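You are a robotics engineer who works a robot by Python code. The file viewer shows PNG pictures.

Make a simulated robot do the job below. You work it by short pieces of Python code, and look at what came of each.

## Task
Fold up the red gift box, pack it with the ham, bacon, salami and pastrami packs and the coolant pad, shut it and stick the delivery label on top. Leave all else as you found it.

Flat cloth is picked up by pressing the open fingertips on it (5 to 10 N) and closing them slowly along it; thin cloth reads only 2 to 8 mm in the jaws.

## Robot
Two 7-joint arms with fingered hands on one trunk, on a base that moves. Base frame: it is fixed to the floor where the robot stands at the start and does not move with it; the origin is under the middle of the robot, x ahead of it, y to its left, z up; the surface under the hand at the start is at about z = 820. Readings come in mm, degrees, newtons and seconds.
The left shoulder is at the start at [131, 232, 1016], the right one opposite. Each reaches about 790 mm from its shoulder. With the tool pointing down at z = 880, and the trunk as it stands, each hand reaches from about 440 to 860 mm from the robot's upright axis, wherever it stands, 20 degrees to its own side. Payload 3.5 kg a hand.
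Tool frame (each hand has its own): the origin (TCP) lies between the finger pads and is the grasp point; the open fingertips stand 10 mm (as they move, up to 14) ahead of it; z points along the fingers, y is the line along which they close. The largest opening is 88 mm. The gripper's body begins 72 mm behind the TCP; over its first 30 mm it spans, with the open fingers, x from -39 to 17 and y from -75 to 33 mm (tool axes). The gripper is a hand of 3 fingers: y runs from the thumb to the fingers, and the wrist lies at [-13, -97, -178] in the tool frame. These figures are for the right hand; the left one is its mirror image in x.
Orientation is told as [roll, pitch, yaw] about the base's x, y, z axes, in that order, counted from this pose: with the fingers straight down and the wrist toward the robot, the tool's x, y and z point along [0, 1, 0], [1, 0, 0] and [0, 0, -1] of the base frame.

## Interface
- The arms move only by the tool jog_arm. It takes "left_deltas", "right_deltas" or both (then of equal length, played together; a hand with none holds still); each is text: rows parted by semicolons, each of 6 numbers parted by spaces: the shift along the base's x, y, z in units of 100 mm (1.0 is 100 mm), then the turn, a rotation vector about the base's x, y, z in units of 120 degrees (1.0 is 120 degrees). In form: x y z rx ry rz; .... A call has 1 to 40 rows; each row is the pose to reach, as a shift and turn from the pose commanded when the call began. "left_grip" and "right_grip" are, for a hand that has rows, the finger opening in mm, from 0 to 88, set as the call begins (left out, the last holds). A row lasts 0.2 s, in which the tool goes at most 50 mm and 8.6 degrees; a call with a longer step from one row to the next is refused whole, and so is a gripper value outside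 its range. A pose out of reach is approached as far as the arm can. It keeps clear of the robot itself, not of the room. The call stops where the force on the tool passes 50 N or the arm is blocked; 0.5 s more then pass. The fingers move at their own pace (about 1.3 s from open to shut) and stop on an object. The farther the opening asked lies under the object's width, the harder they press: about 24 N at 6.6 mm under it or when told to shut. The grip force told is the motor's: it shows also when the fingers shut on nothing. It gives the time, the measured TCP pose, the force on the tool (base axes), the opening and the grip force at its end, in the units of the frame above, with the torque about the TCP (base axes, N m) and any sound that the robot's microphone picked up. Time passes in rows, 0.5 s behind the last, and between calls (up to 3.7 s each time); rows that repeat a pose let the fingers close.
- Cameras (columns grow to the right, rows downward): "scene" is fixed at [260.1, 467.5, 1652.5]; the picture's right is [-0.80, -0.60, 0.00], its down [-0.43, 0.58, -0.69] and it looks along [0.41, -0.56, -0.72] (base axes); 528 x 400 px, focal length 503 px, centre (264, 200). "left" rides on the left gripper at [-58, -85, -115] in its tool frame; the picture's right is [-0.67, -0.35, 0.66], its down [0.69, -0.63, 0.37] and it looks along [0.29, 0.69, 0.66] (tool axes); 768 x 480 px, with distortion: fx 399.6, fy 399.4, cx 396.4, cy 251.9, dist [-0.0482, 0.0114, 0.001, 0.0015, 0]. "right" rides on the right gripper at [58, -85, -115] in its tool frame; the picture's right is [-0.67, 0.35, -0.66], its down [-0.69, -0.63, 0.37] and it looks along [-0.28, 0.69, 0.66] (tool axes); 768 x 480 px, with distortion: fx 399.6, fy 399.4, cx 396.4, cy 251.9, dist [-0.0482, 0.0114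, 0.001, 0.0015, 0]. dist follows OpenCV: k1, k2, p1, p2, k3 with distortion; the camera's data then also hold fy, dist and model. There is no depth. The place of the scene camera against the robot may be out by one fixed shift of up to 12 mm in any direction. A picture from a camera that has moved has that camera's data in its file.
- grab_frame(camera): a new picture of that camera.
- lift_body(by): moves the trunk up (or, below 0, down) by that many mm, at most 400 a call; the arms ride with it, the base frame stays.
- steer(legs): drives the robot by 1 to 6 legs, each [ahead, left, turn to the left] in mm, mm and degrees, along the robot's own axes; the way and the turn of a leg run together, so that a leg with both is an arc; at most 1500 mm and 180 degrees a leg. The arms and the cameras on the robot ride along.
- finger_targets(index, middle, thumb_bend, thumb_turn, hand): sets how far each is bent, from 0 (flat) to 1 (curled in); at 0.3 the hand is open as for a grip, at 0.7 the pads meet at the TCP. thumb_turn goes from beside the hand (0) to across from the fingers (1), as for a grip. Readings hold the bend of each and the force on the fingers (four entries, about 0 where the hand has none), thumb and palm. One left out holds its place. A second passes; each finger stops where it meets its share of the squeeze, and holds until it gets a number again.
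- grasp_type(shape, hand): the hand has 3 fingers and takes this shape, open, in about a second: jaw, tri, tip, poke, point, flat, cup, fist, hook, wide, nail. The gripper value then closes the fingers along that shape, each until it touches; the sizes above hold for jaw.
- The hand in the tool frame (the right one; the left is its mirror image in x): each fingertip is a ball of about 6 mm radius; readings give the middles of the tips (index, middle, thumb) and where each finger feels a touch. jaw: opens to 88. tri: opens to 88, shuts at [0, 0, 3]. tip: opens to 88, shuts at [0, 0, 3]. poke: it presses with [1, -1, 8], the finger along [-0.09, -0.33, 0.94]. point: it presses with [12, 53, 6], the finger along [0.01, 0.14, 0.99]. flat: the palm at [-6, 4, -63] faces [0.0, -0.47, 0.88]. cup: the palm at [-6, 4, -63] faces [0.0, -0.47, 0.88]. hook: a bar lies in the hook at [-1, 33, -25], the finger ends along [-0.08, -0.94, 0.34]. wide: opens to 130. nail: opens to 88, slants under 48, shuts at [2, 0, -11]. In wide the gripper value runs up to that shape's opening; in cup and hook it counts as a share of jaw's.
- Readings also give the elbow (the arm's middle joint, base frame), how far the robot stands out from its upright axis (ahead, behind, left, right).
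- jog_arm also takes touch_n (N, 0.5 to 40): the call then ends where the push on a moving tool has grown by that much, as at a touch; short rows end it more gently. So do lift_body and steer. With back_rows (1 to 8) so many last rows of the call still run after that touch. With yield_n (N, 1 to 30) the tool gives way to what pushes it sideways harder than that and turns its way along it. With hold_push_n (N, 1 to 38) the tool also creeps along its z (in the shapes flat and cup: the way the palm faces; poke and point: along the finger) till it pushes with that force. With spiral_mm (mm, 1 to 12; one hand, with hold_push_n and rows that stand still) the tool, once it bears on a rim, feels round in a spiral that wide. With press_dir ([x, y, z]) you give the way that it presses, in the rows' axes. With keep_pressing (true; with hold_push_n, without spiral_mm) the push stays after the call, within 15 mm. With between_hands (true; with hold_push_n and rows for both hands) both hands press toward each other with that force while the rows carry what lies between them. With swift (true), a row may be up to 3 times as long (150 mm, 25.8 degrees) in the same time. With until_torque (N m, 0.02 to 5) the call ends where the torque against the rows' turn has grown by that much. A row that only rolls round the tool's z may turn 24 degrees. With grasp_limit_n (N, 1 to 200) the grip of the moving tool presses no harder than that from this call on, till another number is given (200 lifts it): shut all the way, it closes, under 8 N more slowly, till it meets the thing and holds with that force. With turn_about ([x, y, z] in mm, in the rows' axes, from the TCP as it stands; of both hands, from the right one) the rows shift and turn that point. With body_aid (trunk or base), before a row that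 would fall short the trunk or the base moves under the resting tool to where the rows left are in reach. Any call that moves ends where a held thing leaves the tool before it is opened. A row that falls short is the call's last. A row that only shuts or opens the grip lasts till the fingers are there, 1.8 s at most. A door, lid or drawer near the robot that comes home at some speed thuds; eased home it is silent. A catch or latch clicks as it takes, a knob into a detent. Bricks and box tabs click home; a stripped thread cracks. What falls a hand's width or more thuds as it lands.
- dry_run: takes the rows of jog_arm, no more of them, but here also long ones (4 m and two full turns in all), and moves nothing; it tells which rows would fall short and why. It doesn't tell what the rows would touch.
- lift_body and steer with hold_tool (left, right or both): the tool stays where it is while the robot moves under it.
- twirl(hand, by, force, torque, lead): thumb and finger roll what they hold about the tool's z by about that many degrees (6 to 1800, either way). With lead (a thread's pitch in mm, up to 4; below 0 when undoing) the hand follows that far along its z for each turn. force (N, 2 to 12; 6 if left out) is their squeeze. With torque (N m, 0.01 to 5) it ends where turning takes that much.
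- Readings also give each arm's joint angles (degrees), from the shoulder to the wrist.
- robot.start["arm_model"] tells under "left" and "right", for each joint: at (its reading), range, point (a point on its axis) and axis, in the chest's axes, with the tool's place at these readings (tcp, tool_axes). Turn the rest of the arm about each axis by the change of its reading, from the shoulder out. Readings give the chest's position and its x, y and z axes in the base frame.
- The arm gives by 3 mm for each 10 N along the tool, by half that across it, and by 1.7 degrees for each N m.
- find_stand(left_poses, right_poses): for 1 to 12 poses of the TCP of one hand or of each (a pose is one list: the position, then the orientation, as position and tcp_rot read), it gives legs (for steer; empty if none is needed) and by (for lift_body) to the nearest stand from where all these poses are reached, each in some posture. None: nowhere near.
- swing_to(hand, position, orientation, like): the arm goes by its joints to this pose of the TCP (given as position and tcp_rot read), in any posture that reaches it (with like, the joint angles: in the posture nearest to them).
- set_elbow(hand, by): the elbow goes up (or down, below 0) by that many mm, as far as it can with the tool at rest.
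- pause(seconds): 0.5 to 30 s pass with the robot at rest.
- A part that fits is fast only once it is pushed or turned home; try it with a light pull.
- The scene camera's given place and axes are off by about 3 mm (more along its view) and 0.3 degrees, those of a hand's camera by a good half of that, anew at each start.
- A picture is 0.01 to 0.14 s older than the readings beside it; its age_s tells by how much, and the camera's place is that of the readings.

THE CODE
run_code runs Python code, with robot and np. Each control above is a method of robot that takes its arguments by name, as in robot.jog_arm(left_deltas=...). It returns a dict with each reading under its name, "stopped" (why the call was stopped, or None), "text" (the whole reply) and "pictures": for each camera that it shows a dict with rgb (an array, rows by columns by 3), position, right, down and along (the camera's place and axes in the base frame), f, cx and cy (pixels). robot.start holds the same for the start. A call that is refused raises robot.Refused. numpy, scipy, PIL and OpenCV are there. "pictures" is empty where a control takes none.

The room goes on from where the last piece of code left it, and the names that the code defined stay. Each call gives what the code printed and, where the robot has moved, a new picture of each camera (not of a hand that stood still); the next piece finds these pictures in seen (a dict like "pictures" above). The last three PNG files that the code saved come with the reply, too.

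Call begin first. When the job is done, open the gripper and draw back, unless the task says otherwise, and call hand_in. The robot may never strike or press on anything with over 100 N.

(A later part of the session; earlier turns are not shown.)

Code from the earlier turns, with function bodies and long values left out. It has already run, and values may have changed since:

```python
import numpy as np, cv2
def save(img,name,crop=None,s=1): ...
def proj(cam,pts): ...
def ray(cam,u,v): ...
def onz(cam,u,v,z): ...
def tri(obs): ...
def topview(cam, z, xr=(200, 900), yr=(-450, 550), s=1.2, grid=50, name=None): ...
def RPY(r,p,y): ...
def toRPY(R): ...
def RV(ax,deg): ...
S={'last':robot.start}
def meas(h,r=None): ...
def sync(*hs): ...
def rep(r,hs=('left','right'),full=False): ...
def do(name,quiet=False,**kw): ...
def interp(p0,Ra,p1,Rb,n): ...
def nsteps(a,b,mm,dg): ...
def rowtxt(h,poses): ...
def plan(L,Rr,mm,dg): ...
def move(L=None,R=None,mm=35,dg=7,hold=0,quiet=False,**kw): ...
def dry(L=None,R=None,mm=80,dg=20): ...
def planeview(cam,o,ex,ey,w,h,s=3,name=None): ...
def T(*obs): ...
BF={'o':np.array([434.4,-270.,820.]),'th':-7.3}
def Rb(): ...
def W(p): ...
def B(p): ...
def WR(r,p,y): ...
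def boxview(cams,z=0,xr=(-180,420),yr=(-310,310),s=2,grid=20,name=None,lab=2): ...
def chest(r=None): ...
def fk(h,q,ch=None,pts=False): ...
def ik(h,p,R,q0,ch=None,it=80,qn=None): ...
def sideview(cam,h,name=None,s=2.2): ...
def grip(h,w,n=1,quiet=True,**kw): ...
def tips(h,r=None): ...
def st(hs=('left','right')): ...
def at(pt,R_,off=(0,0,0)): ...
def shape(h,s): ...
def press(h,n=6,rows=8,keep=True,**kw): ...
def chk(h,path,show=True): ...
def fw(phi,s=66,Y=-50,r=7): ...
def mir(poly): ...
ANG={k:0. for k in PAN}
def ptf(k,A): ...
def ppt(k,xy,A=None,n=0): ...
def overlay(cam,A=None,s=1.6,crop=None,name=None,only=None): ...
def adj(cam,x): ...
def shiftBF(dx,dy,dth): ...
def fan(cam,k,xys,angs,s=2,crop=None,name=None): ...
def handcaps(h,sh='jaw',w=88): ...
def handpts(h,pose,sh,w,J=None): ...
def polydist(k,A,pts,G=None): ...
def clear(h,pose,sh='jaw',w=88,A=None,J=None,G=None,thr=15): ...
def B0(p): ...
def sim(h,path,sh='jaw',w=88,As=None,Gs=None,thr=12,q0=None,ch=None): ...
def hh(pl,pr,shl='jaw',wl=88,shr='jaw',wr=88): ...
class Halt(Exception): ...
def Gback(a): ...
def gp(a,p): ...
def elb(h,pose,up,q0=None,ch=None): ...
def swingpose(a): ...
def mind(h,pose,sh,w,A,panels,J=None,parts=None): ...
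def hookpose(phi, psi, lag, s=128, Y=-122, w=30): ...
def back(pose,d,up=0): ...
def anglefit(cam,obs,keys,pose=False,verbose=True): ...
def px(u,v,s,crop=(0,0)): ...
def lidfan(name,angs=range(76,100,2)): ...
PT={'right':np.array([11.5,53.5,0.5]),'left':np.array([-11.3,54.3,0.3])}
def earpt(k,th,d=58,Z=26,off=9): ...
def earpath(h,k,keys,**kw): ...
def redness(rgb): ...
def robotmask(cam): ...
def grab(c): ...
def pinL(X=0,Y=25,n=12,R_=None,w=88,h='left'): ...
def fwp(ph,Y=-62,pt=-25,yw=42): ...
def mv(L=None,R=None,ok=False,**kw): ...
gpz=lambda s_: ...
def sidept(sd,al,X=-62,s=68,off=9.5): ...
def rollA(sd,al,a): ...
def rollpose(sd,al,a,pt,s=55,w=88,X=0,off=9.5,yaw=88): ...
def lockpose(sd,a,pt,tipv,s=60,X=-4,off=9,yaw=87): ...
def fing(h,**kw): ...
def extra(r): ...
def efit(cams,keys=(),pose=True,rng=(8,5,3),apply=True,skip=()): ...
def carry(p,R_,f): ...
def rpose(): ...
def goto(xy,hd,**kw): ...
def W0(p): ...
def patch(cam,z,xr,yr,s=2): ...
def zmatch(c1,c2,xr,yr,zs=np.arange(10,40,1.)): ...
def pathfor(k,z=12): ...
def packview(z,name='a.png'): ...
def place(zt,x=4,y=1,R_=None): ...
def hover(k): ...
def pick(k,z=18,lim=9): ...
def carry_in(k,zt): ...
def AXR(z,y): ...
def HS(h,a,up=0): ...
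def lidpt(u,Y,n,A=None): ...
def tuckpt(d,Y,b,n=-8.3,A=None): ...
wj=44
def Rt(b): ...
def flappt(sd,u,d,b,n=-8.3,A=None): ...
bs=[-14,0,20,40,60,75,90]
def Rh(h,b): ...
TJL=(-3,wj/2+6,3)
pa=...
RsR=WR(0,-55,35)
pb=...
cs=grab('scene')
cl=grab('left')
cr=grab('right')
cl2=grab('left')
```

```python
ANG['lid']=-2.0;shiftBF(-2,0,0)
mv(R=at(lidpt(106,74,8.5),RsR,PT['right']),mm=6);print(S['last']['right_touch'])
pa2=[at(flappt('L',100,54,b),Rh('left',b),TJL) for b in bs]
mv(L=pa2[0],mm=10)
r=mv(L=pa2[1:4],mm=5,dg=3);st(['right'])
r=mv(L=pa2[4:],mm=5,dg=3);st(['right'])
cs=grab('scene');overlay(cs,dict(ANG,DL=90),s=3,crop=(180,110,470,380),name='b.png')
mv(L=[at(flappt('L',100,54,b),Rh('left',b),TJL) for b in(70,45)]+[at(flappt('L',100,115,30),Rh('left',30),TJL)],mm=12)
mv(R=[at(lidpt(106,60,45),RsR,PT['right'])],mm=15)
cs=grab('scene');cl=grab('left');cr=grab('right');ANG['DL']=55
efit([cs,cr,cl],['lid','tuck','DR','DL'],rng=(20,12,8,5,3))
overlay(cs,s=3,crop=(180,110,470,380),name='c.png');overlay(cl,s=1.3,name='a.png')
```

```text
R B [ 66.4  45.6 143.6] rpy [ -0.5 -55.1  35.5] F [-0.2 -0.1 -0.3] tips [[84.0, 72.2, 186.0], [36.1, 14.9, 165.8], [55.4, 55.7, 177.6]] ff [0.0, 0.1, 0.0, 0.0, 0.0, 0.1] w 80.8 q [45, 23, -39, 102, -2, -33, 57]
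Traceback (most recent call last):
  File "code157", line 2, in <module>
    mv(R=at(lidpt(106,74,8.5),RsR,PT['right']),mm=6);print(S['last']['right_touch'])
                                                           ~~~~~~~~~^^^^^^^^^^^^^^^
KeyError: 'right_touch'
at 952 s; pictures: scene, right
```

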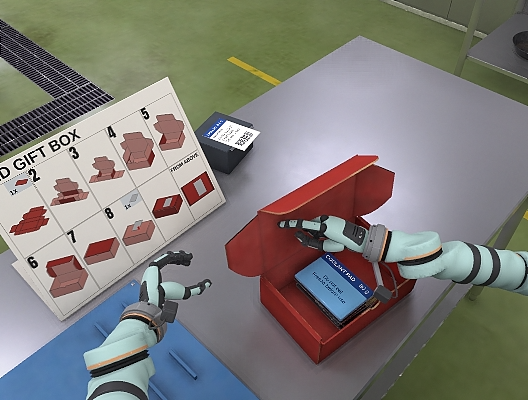

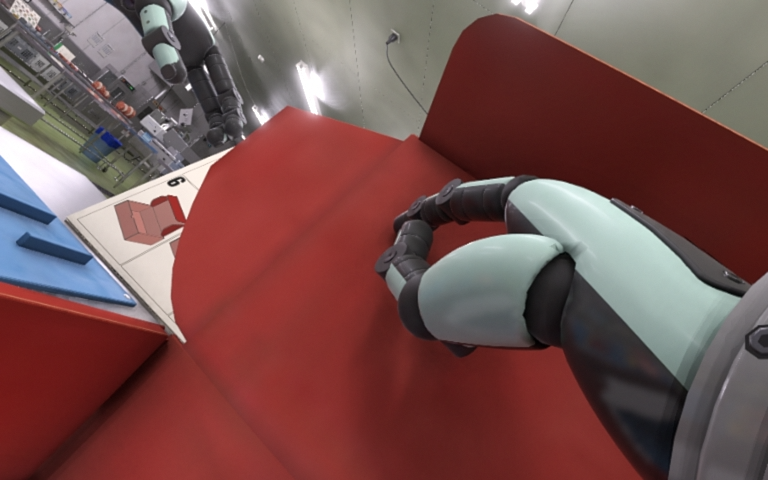

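```python
pa2=[at(flappt('L',100,54,b),Rh('left',b),TJL) for b in bs]
mv(L=pa2[0],mm=10)
r=mv(L=pa2[1:4],mm=5,dg=3);st(['right'])
r=mv(L=pa2[4:],mm=5,dg=3);st(['right'])
cs=grab('scene');overlay(cs,dict(ANG,DL=90),s=3,crop=(180,110,470,380),name='b.png')
mv(L=[at(flappt('L',100,54,b),Rh('left',b),TJL) for b in(70,45)]+[at(flappt('L',100,115,30),Rh('left',30),TJL)],mm=12)
mv(R=[at(lidpt(106,60,45),RsR,PT['right'])],mm=15)
cs=grab('scene');cl=grab('left');cr=grab('right');ANG['DL']=55
efit([cs,cr,cl],['lid','tuck','DR','DL'],rng=(20,12,8,5,3))
overlay(cs,s=3,crop=(180,110,470,380),name='c.png');overlay(cl,s=1.3,name='a.png')
```

```text
L B [ 83.3 168.3 175.5] rpy [-65.7  -2.7   0.2] F [-1.4  1.8  0.7] tips [[111.8, 162.8, 179.3], [111.6, 167.9, 167.0], [54.3, 165.3, 172.5]] ff [0.0, 0.0, 0.0, 0.0, 0.1, 0.0] w 43.2 q [88, 74, -95, 94, 30, 16, 127]
L B [ 34.1 161.7 179.6] rpy [-65.5  -3.    3. ] F [ 1.4  0.5 -1.3] tips [[63.5, 158.0, 184.9], [62.5, 162.7, 171.2], [5.3, 157.3, 176.4]] ff [2.5, 0.1, 0.1, 0.1, 0.1, 0.0] w 44.1 q [74, 81, -77, 109, 38, 1, 122]
R B [ 64.6  45.2 143.3] rpy [ -0.7 -55.3  35.9] F [-3.   0.5 -0.8] tips [[81.8, 71.9, 185.8], [34.3, 14.4, 165.4], [53.4, 55.3, 177.2]] ff [3.1, 0.1, 0.1, 0.0, 0.1, 0.1] w 80.8 q [45, 23, -39, 102, -3, -32, 57]
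L B [  9.2 122.4 181.9] rpy [-66.   -2.9   6.1] F [-0.1  1.3 -1. ] tips [[36.3, 120.5, 186.7], [37.5, 124.9, 173.5], [-19.3, 116.5, 178.8]] ff [1.6, 0.1, 0.0, 0.1, 0.1, 0.0] w 43.4 q [58, 75, -56, 119, 36, -19, 129]
R B [ 66.2  45.4 142.2] rpy [ -0.5 -55.1  35.6] F [-1.2 -0.4 -0.6] tips [[84.2, 71.7, 186.3], [35.9, 14.7, 164.4], [55.2, 55.5, 176.2]] ff [0.5, 0.0, 0.1, 0.0, 0.0, 0.1] w 80.8 q [45, 23, -39, 102, -2, -33, 57]
L B [ 14.1 218.7 182.2] rpy [-66.   -3.1   2. ] F [-0.5 -0.6  0.8] tips [[42.0, 215.0, 186.3], [42.5, 219.2, 173.9], [-14.8, 214.9, 179.0]] ff [0.1, 0.0, 0.0, 0.0, 0.1, 0.0] w 44.0 q [79, 90, -88, 110, 33, 15, 120]
R B [ 29.5  32.3 147.5] rpy [ -0.5 -55.1  35.5] F [0.3 0.2 0. ] tips [[46.7, 59.3, 189.6], [-0.9, 1.6, 169.7], [18.5, 42.4, 181.5]] ff [0.1, 0.0, 0.0, 0.0, 0.0, 0.1] w 80.8 q [41, 26, -40, 111, -2, -38, 59]
fit {'lid': -3.3, 'tuck': 60.5, 'DR': 51.6, 'DL': 47.8} pose [ 2.  -9.6  0.9] rms 0.63 350
at 963 s; pictures: scene, right, left, b.png, c.png, a.png
```

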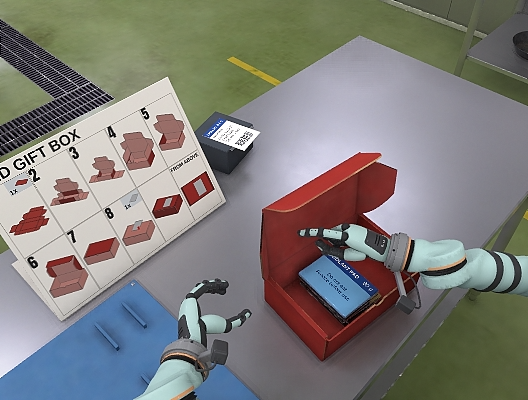

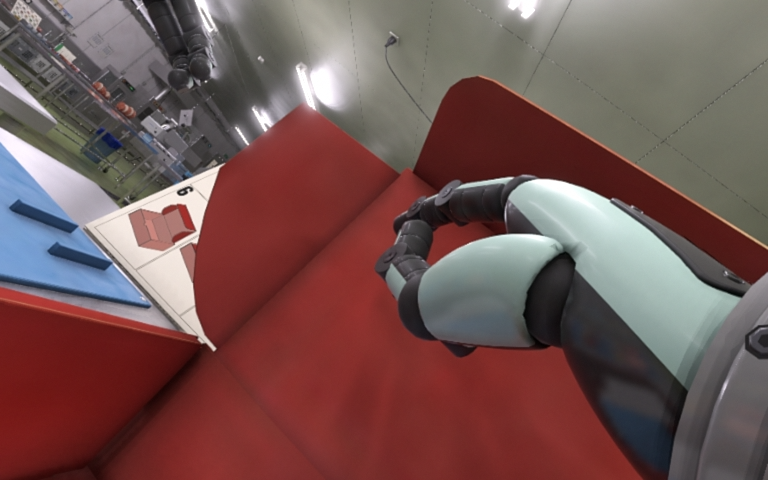

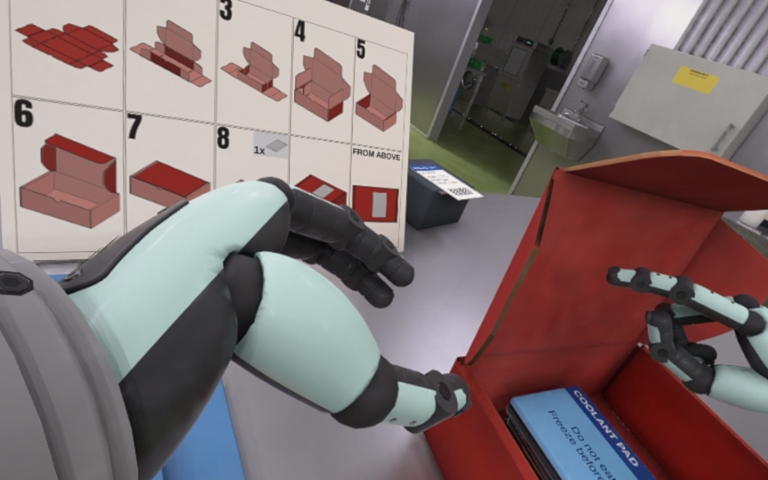

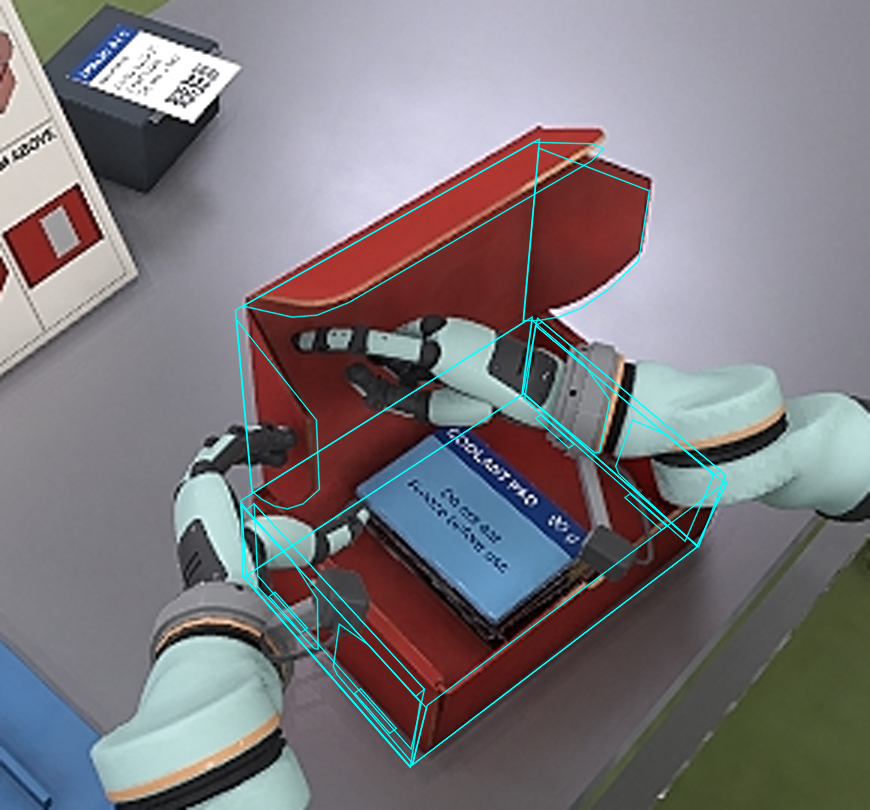

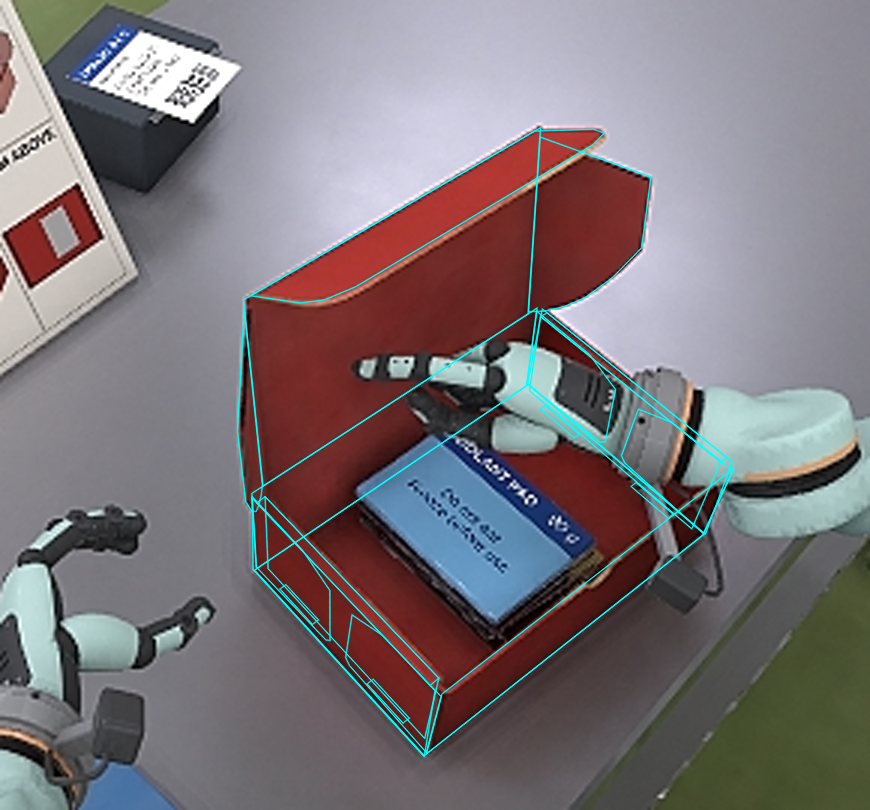

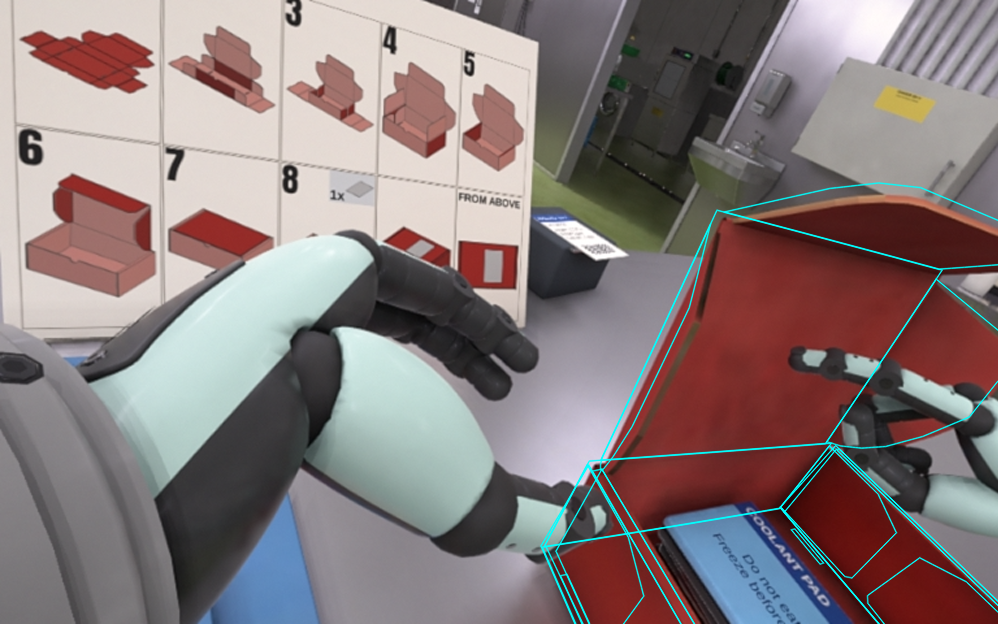

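```python
ANG['DL']=49;shiftBF(-2,0,0)
def lidA(phi,**kw): return dict(ANG,lid=180-phi-ANG['K'],**kw)
PHI0=180-ANG['K']-ANG['lid'];print(PHI0)
def corner(h,phi,out=0,back=0,u=110,roll=72,a=30,yt=117.0):
    sg=1 if h=='left' else -1
    R_=Rb()@RV([0,1,0],phi-90+1e-9)@RPY(-sg*roll,0,-sg*a)
    th=lidpt(u,sg*(yt+out),40.2-back,lidA(phi))
    return at(th,R_,(0,-wj/2-6,2))
def cpath(h):
    return [corner(h,PHI0,75,14),corner(h,PHI0,48,13),corner(h,PHI0,22,6),corner(h,PHI0,0,2)]+[corner(h,f) for f in(90,80,70,60,50,42,35)]
As=[lidA(PHI0),lidA(PHI0),lidA(PHI0,DL=68,DR=68),lidA(PHI0,DL=97,DR=97)]+[lidA(f,DL=97,DR=97) for f in(90,80,70,60,50,42,35)]
pL=[at((50,240,190),WR(-70,0,-15))]+cpath('left')
sim('left',pL,w=wj,As=[ANG]+As,thr=10);dry(L=pL)
pR0=[at((-10,-90,195),RsR,PT['right']),at((-50,-190,185),WR(30,-35,15)),at((-20,-260,195),WR(60,-10,15))]
pR=pR0+[at((50,-240,190),WR(70,0,15))]+cpath('right')
sim('right',pR,w=wj,As=[ANG]*4+As,thr=10);dry(R=pR)
```

```text
96.08172992284649
[ 50. 240. 190.] [  93   77 -106   81    8   53  131]  
[ 96. 180. 191.] [  93   51 -108   44   -5   85  133]  
[ 95. 153. 191.] [  94   50 -107   48   -3   79  135]  
[ 88. 127. 191.] [  95   51 -106   54    0   72  137]  thumb-DL:2 index-lid:4 index-DL:6 middle-lid:6 middle-DL:7
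[ 84. 105. 192.] [  96   50 -106   57    2   68  138]  thumb-DL:-1 index-lid:0 middle-lid:2
[ 70. 105. 191.] [  95   54 -104   66    3   61  133]  index-lid:-2 thumb-DL:-1 middle-lid:0
[ 51. 105. 187.] [ 92  59 -99  76   6  53 124]  index-lid:-2 thumb-DL:-1 middle-lid:0
[ 33. 105. 179.] [ 88  63 -94  84   8  46 113]  index-lid:-2 thumb-DL:-1 middle-lid:0
[ 17. 105. 169.] [ 82  66 -88  90   9  40 101]  index-lid:-2 thumb-DL:-1 middle-lid:0
[  2. 105. 156.] [ 75  67 -81  94  10  37  89]  index-lid:-2 thumb-DL:-1 middle-lid:0
[ -7. 105. 143.] [ 69  67 -76  97  10  36  79]  index-lid:-2 thumb-DL:-1 middle-lid:0
[-14. 105. 132.] [ 63  66 -71  98  10  35  70]  index-lid:-2 thumb-DL:-1 middle-lid:0
every row is in reach
left fingertips at the last pose, as now bent (base frame): [[487.0, 36.0, 972.0], [499.0, 35.0, 966.0], [472.0, 71.0, 930.0]]
[ -29. -117.  151.] [ 21  54 -26 128   3 -23  62]  
[ -50. -190.  185.] [ 25  88 -25 128  37 -10  76]  
[ -20. -260.  195.] [ 82  92 -93  95   0  49 122]  
[  50. -240.  190.] [ 85  75 -96  72  -4  62 134]  
[  96. -180.  191.] [  88   44 -100   26  -19  102  130]  
[  95. -153.  191.] [ 89  47 -98  35 -16  92 134]  
[  88. -127.  191.] [ 90  49 -97  45 -13  83 138]  thumb-DR:2 index-lid:4 index-DR:6 middle-lid:6 middle-DR:7
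[  84. -105.  192.] [ 91  49 -97  50 -11  77 140]  thumb-DR:-1 index-lid:0 middle-lid:2
[  70. -105.  191.] [ 90  54 -95  59  -9  69 136]  index-lid:-2 thumb-DR:-1 middle-lid:0
[  51. -105.  187.] [ 87  60 -91  70  -7  61 127]  index-lid:-2 thumb-DR:-1 middle-lid:0
[  33. -105.  179.] [ 82  64 -86  79  -5  54 118]  index-lid:-2 thumb-DR:-1 middle-lid:0
[  17. -105.  169.] [ 77  66 -81  85  -3  49 107]  index-lid:-2 thumb-DR:-1 middle-lid:0
[   2. -105.  156.] [ 70  68 -75  90  -2  45  95]  index-lid:-2 thumb-DR:-1 middle-lid:0
[  -7. -105.  143.] [ 64  68 -70  92  -1  44  85]  index-lid:-2 thumb-DR:-1 middle-lid:0
[ -14. -105.  132.] [ 60  67 -66  94  -2  44  76]  index-lid:-2 thumb-DR:-1 middle-lid:0
every row is in reach
right fingertips at the last pose, as now bent (base frame): [[452.0, -123.0, 995.0], [422.0, -191.0, 973.0], [429.0, -148.0, 991.0]]
at 963 s; pictures: scene
```

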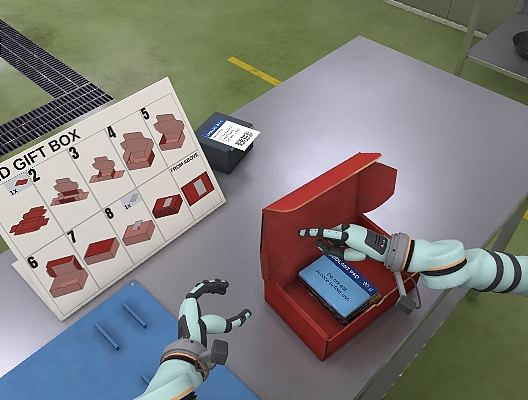

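```python
mv(R=pR0[:2],dg=6)
shape('right','jaw');grip('right',wj)
mv(R=pR0[2],L=at((-10,260,190),WR(-66,-3,0)))
goto(W([-492,0,0]),BF['th'])
print(B0([*rpose()[:2],820]))
pL=[at((60,240,190),WR(-70,0,-15))]+cpath('left');pR=[at((60,-240,190),WR(70,0,15))]+cpath('right')
dry(L=pL,R=pR)
mv(L=pL[:2],R=pR[:2],mm=20,dg=5)
cs=grab('scene');cl=grab('left');cr=grab('right')
for c_ in([cl],[cr],[cs]): efit(c_,['lid'],rng=(20,12,8,5,3),apply=False)
overlay(cl,s=1.3,name='a.png');overlay(cr,s=1.3,name='b.png');overlay(cs,s=3,crop=(180,110,470,380),name='c.png')
```

```text
R B [ -50.8 -193.   188.1] rpy [ 29.9 -34.9  15.2] F [-0.5 -0.1 -0.3] tips [[-16.0, -172.7, 222.3], [-68.3, -229.3, 215.2], [-45.1, -190.0, 224.6]] ff [0.0, 0.1, 0.1, 0.0, 0.1, 0.1] w 80.8 q [23, 89, -23, 129, 37, -10, 77]
L B [-12.9 258.4 191.3] rpy [-65.9  -2.8   0.3] F [-0.2  0.4 -0.1] tips [[14.8, 253.9, 195.3], [15.4, 258.1, 182.8], [-41.9, 255.4, 188.3]] ff [0.0, 0.0, 0.0, 0.1, 0.0, 0.0] w 44.0 q [81, 98, -93, 113, 26, 22, 123]
R B [ -19.  -259.   193.1] rpy [ 59.9 -10.1  15. ] F [-0.2 -0.5  0.7] tips [[4.1, -246.9, 200.4], [9.7, -253.4, 189.5], [-46.5, -263.2, 187.1]] ff [0.0, 0.1, 0.0, 0.0, 0.0, 0.0] w 43.5 q [82, 93, -92, 97, 0, 48, 122]
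leg [ 31.2 -22.4   0.9]
None [ -5.4  83.9 -15.4]
L B [ 18.2 244.8 190.1] rpy [-65.7  -2.8   1.2] F [ 0.5 -0.6 -0.7] tips [[46.0, 240.7, 194.1], [46.6, 244.9, 181.6], [-10.7, 241.3, 187.0]] ff [0.0, 0.0, 0.1, 0.0, 0.0, 0.0] w 44.0 q [81, 98, -93, 113, 27, 22, 123]
R B [  16.2 -274.5  193. ] rpy [ 60.  -10.   15.9] F [-1.  -0.1  0. ] tips [[39.1, -262.0, 200.2], [44.8, -268.3, 189.3], [-11.3, -279.1, 187.0]] ff [0.0, 0.0, 0.0, 0.0, 0.1, 0.1] w 43.5 q [82, 93, -92, 97, 0, 48, 122]
[-481.2  295.1    0. ]
every row is in reach
left fingertips at the last pose, as now bent (base frame): [[487.0, 38.0, 973.0], [499.0, 37.0, 966.0], [472.0, 73.0, 930.0]]
right fingertips at the last pose, as now bent (base frame): [[443.0, -130.0, 972.0], [455.0, -137.0, 967.0], [414.0, -152.0, 931.0]]
L B [ 92.6 181.2 192.9] rpy [-75.2   5.4 -30.3] F [ 0.5 -0.2 -0.5] tips [[114.7, 163.4, 193.6], [114.7, 165.8, 180.7], [65.9, 193.1, 194.5]] ff [0.0, 0.0, 0.0, 0.0, 0.1, 0.0] w 44.0 q [92, 61, -102, 61, -8, 78, 135]
R B [  95.  -178.8  191.6] rpy [75.2  5.5 30.1] F [-0.1 -0.   0.1] tips [[115.6, -161.3, 193.2], [118.3, -164.8, 180.0], [69.0, -190.1, 194.1]] ff [0.1, 0.0, 0.0, 0.0, 0.0, 0.0] w 43.5 q [89, 61, -97, 60, -12, 77, 137]
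fit {'lid': -1.3} pose [ 0.6 -1.   0.1] rms 0.33 79
fit {'lid': -3.9} pose [-1.9 -3.   0.2] rms 0.32 73
fit {'lid': -3.5} pose [ 2.3 -0.5 -0. ] rms 0.84 379
at 974 s; pictures: scene, right, left, a.png, b.png, c.png
```

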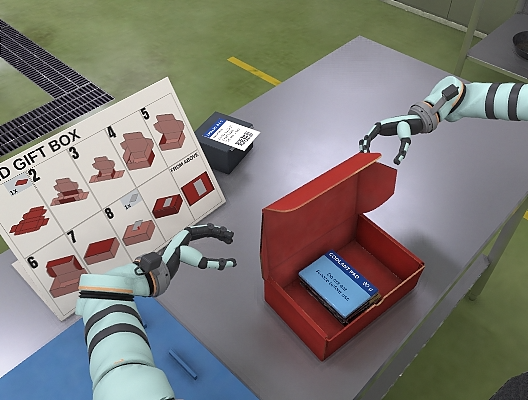

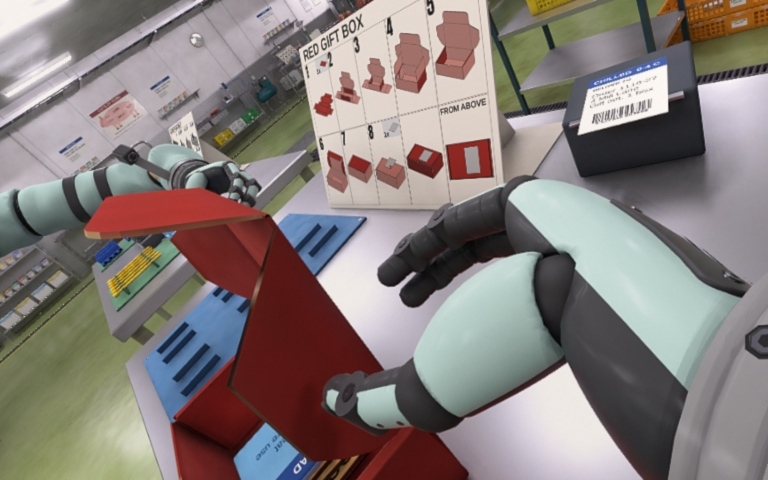

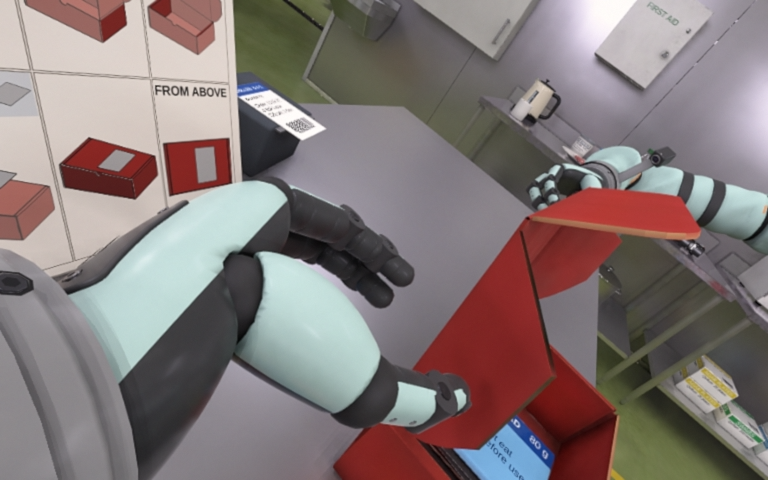

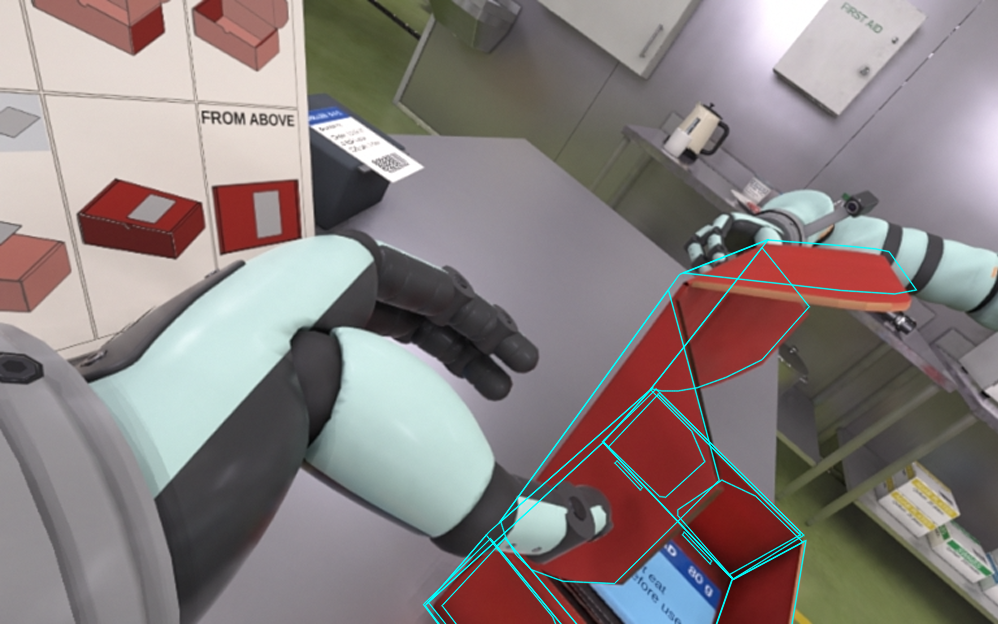

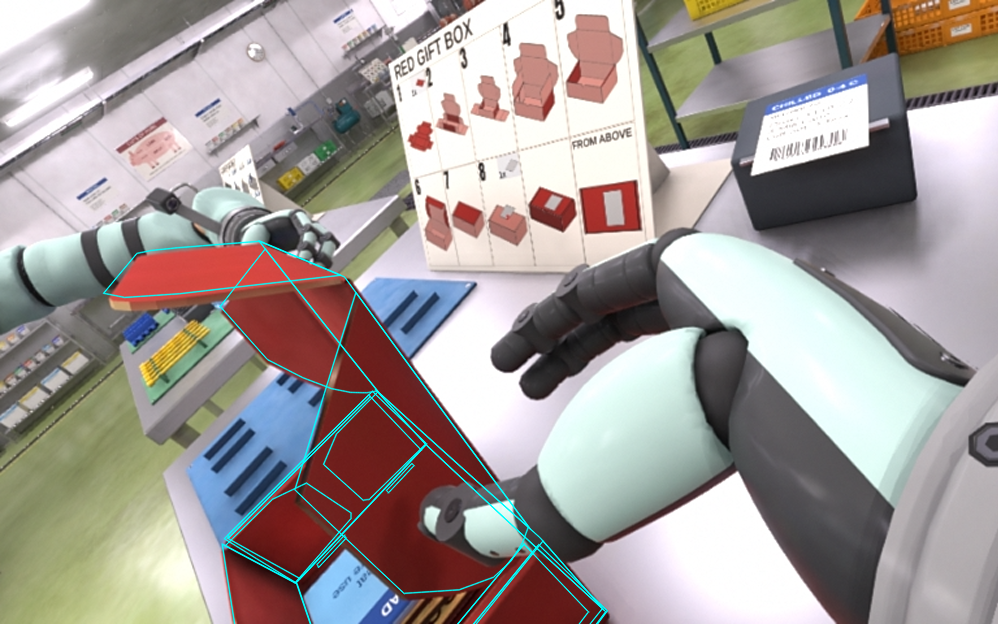

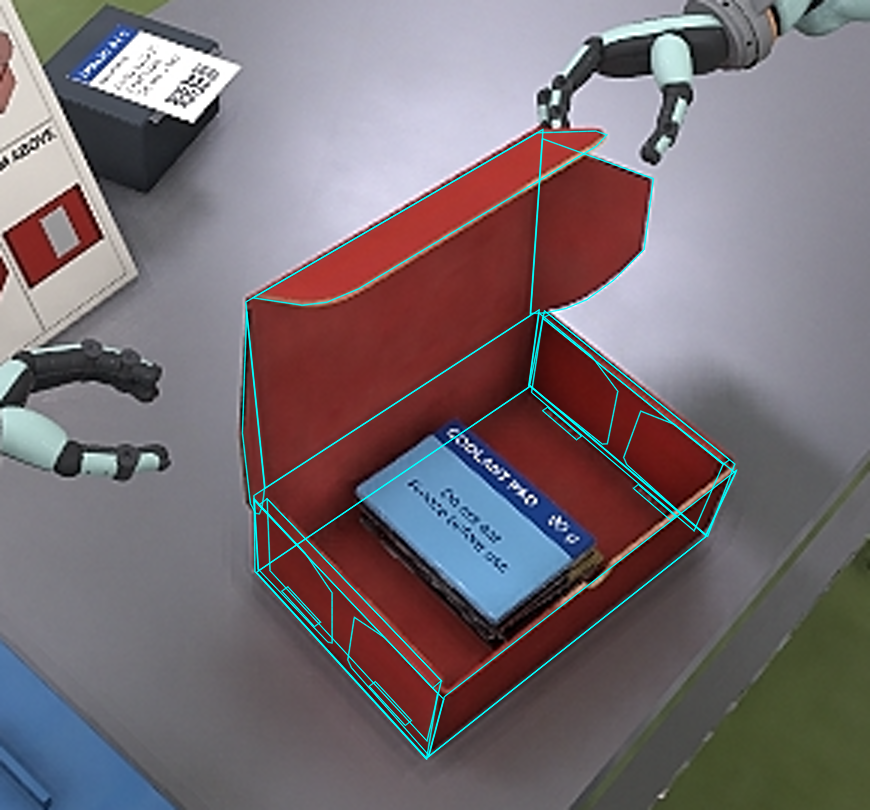

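```python
shiftBF(-.5,-1.5,0);ANG.update(tuck=66,lid=-2.6);PHI0=180-ANG['K']-ANG['lid']
pL=cpath('left');pR=cpath('right')
sync('left','right')
mv(L=pL[1:4],R=pR[1:4],mm=5,dg=3)
cs=grab('scene');cl=grab('left');cr=grab('right')
A_=dict(ANG);ANG.update(DL=95,DR=95)
efit([cs,cl,cr],['lid','DL','DR'],rng=(12,8,5,3),apply=False)
overlay(cl,s=1.3,name='a.png');overlay(cr,s=1.3,name='b.png');overlay(cs,s=3,crop=(180,110,470,380),name='c.png')
```

```text
L B [ 83.2 103.4 189.6] rpy [-74.8   4.5 -30.3] F [-0.9  3.3  0.3] tips [[105.3, 85.6, 190.7], [105.5, 88.0, 177.8], [56.5, 116.9, 191.3]] ff [0.0, 0.0, 0.0, 0.0, 2.9, 0.1] w 43.8 q [93, 59, -100, 71, -2, 61, 140]
R B [  82.6 -102.2  192.4] rpy [74.7  4.4 30.1] F [ 0.1 -2.9 -0.6] tips [[103.2, -84.7, 194.4], [106.1, -88.2, 181.4], [56.7, -114.8, 192.5]] ff [0.0, 0.1, 0.1, 0.1, 3.0, 0.0] w 44.3 q [91, 59, -95, 71, -7, 61, 142]
fit {'lid': -1.1, 'DL': 108.7, 'DR': 95.5} pose [2.6 0.6 0.3] rms 0.80 381
at 978 s; pictures: scene, right, left, a.png, b.png, c.png
```

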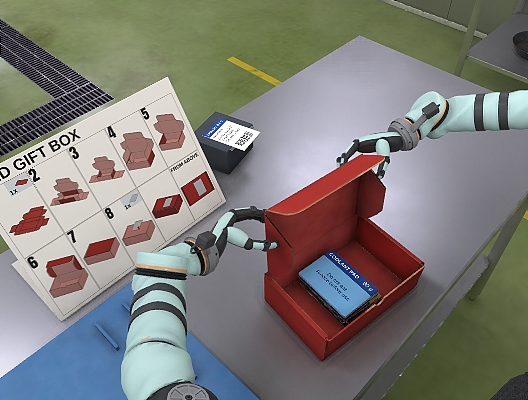

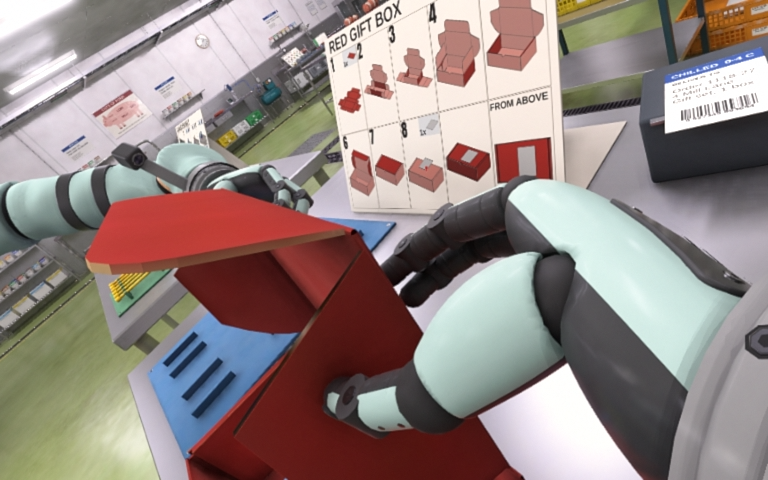

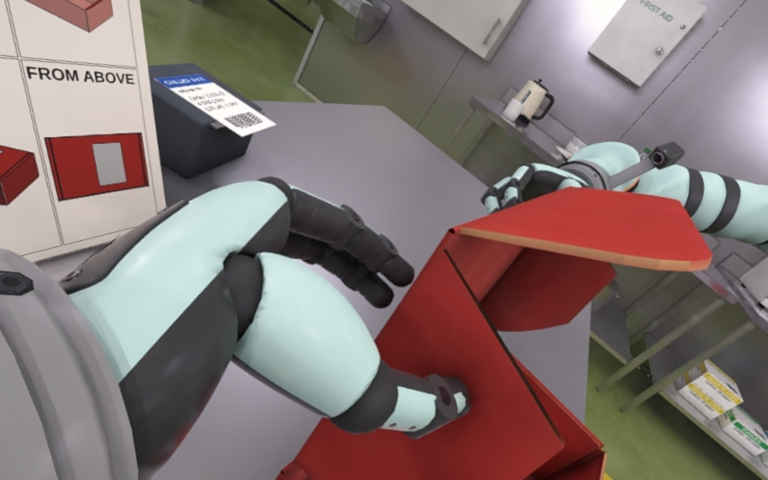

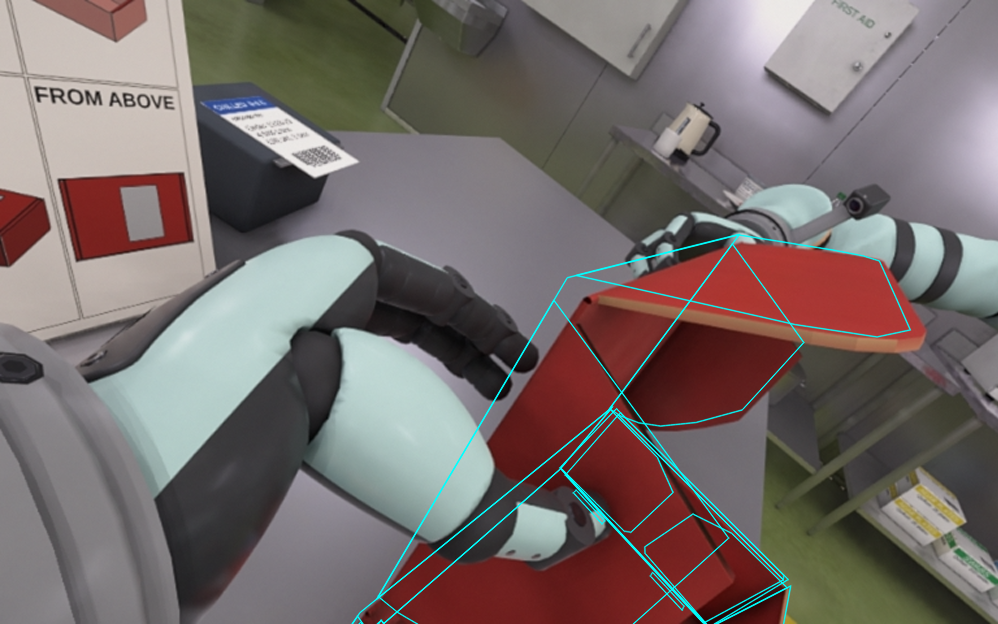

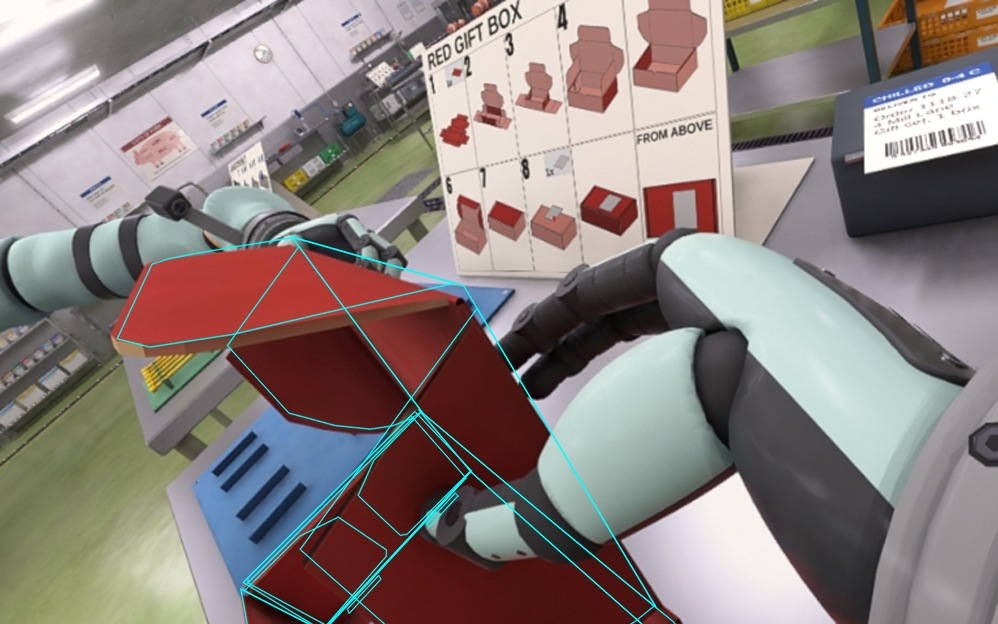

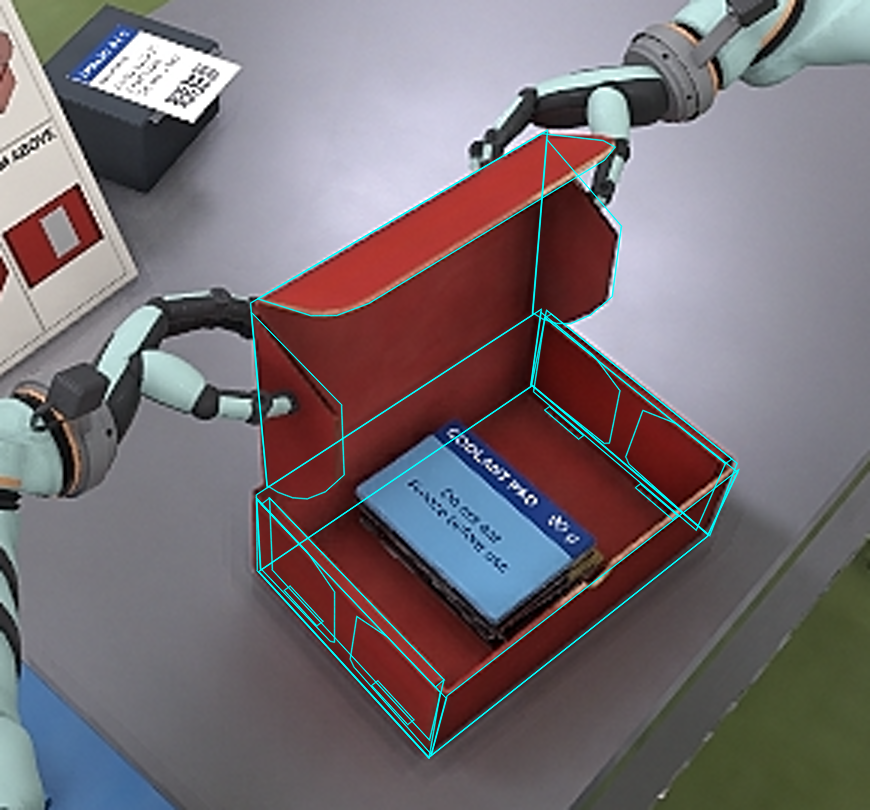

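```python
def cn(f,o=-1.8): return corner('left',f,o),corner('right',f,o)
for fs in([92,85,78],[72,66],[62,58]):
    L_,R_=zip(*[cn(f) for f in fs])
    mv(L=list(L_),R=list(R_),mm=5,dg=2.5)
cs=grab('scene');cl=grab('left');cr=grab('right')
A_=lidA(60)
overlay(cs,A_,s=3,crop=(180,110,470,380),name='c.png')
```

```text
L B [ 46.7 102.4 183.3] rpy [-66.1 -10.3 -30.6] F [0.5 1.4 0.9] tips [[67.6, 84.6, 190.9], [71.6, 87.0, 178.6], [20.7, 114.9, 178.5]] ff [0.0, 0.0, 0.0, 0.0, 1.8, 0.0] w 43.9 q [87, 67, -92, 87, 1, 47, 125]
R B [  47.6 -102.   186. ] rpy [ 65.8 -10.6  30.5] F [ 0.1 -2.8  1.1] tips [[66.6, -84.5, 194.0], [73.3, -88.1, 182.5], [23.0, -114.5, 181.5]] ff [0.0, 0.0, 0.1, 0.0, 1.6, 0.0] w 43.9 q [84, 67, -88, 87, -4, 47, 128]
L B [ 26.7 102.9 173.4] rpy [-59.4 -20.6 -32.2] F [0.8 1.1 1. ] tips [[46.5, 85.1, 186.2], [52.0, 87.6, 174.0], [3.7, 115.5, 162.0]] ff [0.6, 0.0, 0.0, 0.1, 1.3, 0.0] w 44.2 q [80, 70, -84, 95, 3, 40, 112]
R B [  26.9 -101.6  175.8] rpy [ 59.3 -20.9  32.5] F [ 0.  -1.2  1.3] tips [[44.7, -83.4, 188.4], [52.7, -87.5, 177.7], [3.9, -114.1, 164.9]] ff [0.5, 0.0, 0.1, 0.0, 1.6, 0.0] w 44.2 q [77, 70, -80, 95, -2, 41, 115]
L B [ 14.2 103.3 165.5] rpy [-54.9 -27.6 -34. ] F [1.  1.7 1.4] tips [[30.7, 84.7, 179.6], [39.2, 88.1, 169.8], [-7.0, 114.9, 151.4]] ff [1.2, 0.0, 0.0, 0.0, 1.6, 0.0] w 44.1 q [74, 71, -79, 99, 4, 37, 102]
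R B [  15.4 -101.4  168.2] rpy [ 54.1 -27.5  34.6] F [ 0.3 -1.7  0.1] tips [[31.2, -83.0, 183.1], [40.7, -87.3, 173.7], [-5.9, -113.5, 153.5]] ff [0.8, 0.0, 0.0, 0.1, 1.2, 0.1] w 44.2 q [72, 71, -76, 99, -1, 37, 106]
at 983 s; pictures: scene, right, left, c.png
```

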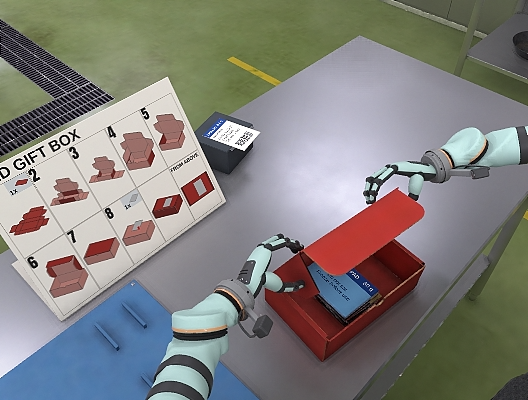

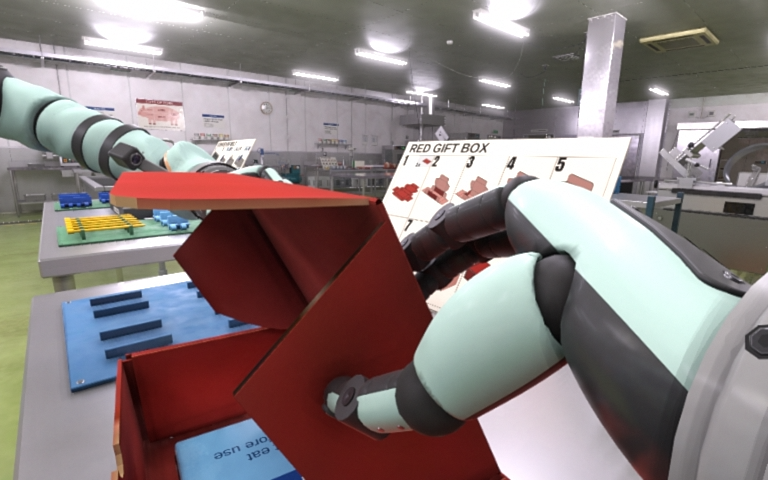

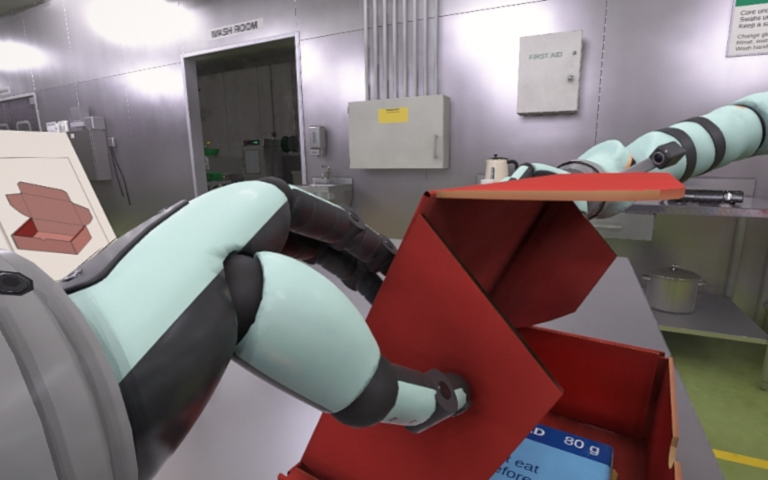

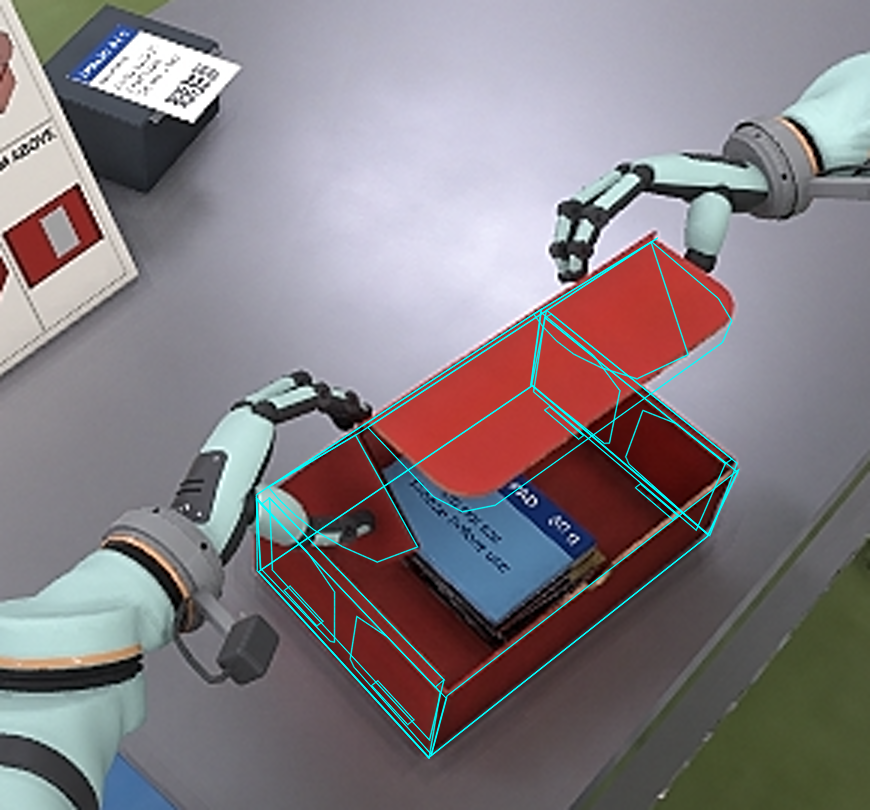

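```python
for fs in([52,46],[40,35,31]):
    L_,R_=zip(*[cn(f,-1) for f in fs])
    mv(L=list(L_),R=list(R_),mm=5,dg=2.5)
cs=grab('scene');cl=grab('left');cr=grab('right')
A_=lidA(32)
overlay(cs,A_,s=3,crop=(180,110,470,380),name='c.png')
```

```text
L B [ -3.9 103.5 147.7] rpy [-46.5 -37.1 -38.5] F [0.4 1.3 1.9] tips [[8.4, 85.1, 164.3], [19.7, 88.3, 157.0], [-22.1, 115.3, 128.0]] ff [1.7, 0.1, 0.0, 0.0, 1.4, 0.0] w 44.0 q [64, 72, -71, 104, 5, 34, 87]
R B [  -2.2 -103.2  149.6] rpy [ 45.6 -37.2  39.3] F [-0.9 -1.4  0.4] tips [[10.2, -86.2, 166.7], [21.4, -89.1, 160.2], [-19.9, -115.4, 130.8]] ff [0.6, 0.1, 0.1, 0.1, 1.2, 0.1] w 44.2 q [62, 71, -67, 103, 0, 35, 91]
L B [-16.4 101.9 123.4] rpy [-32.  -48.2 -48.5] F [0.1 1.6 0.7] tips [[-8.3, 83.8, 144.3], [3.9, 86.6, 138.5], [-28.8, 113.8, 99.7]] ff [0.4, 0.0, 0.1, 0.0, 1.6, 0.0] w 43.9 q [53, 70, -63, 106, 6, 34, 66]
R B [ -18.6 -102.4  125.1] rpy [ 31.7 -48.2  48.8] F [-0.4 -1.7  1.2] tips [[-11.6, -84.2, 147.2], [1.5, -88.3, 141.5], [-30.8, -114.5, 102.3]] ff [1.2, 0.0, 0.0, 0.0, 1.5, 0.0] w 44.2 q [50, 69, -58, 106, -2, 34, 73]
at 987 s; pictures: scene, right, left, c.png
```

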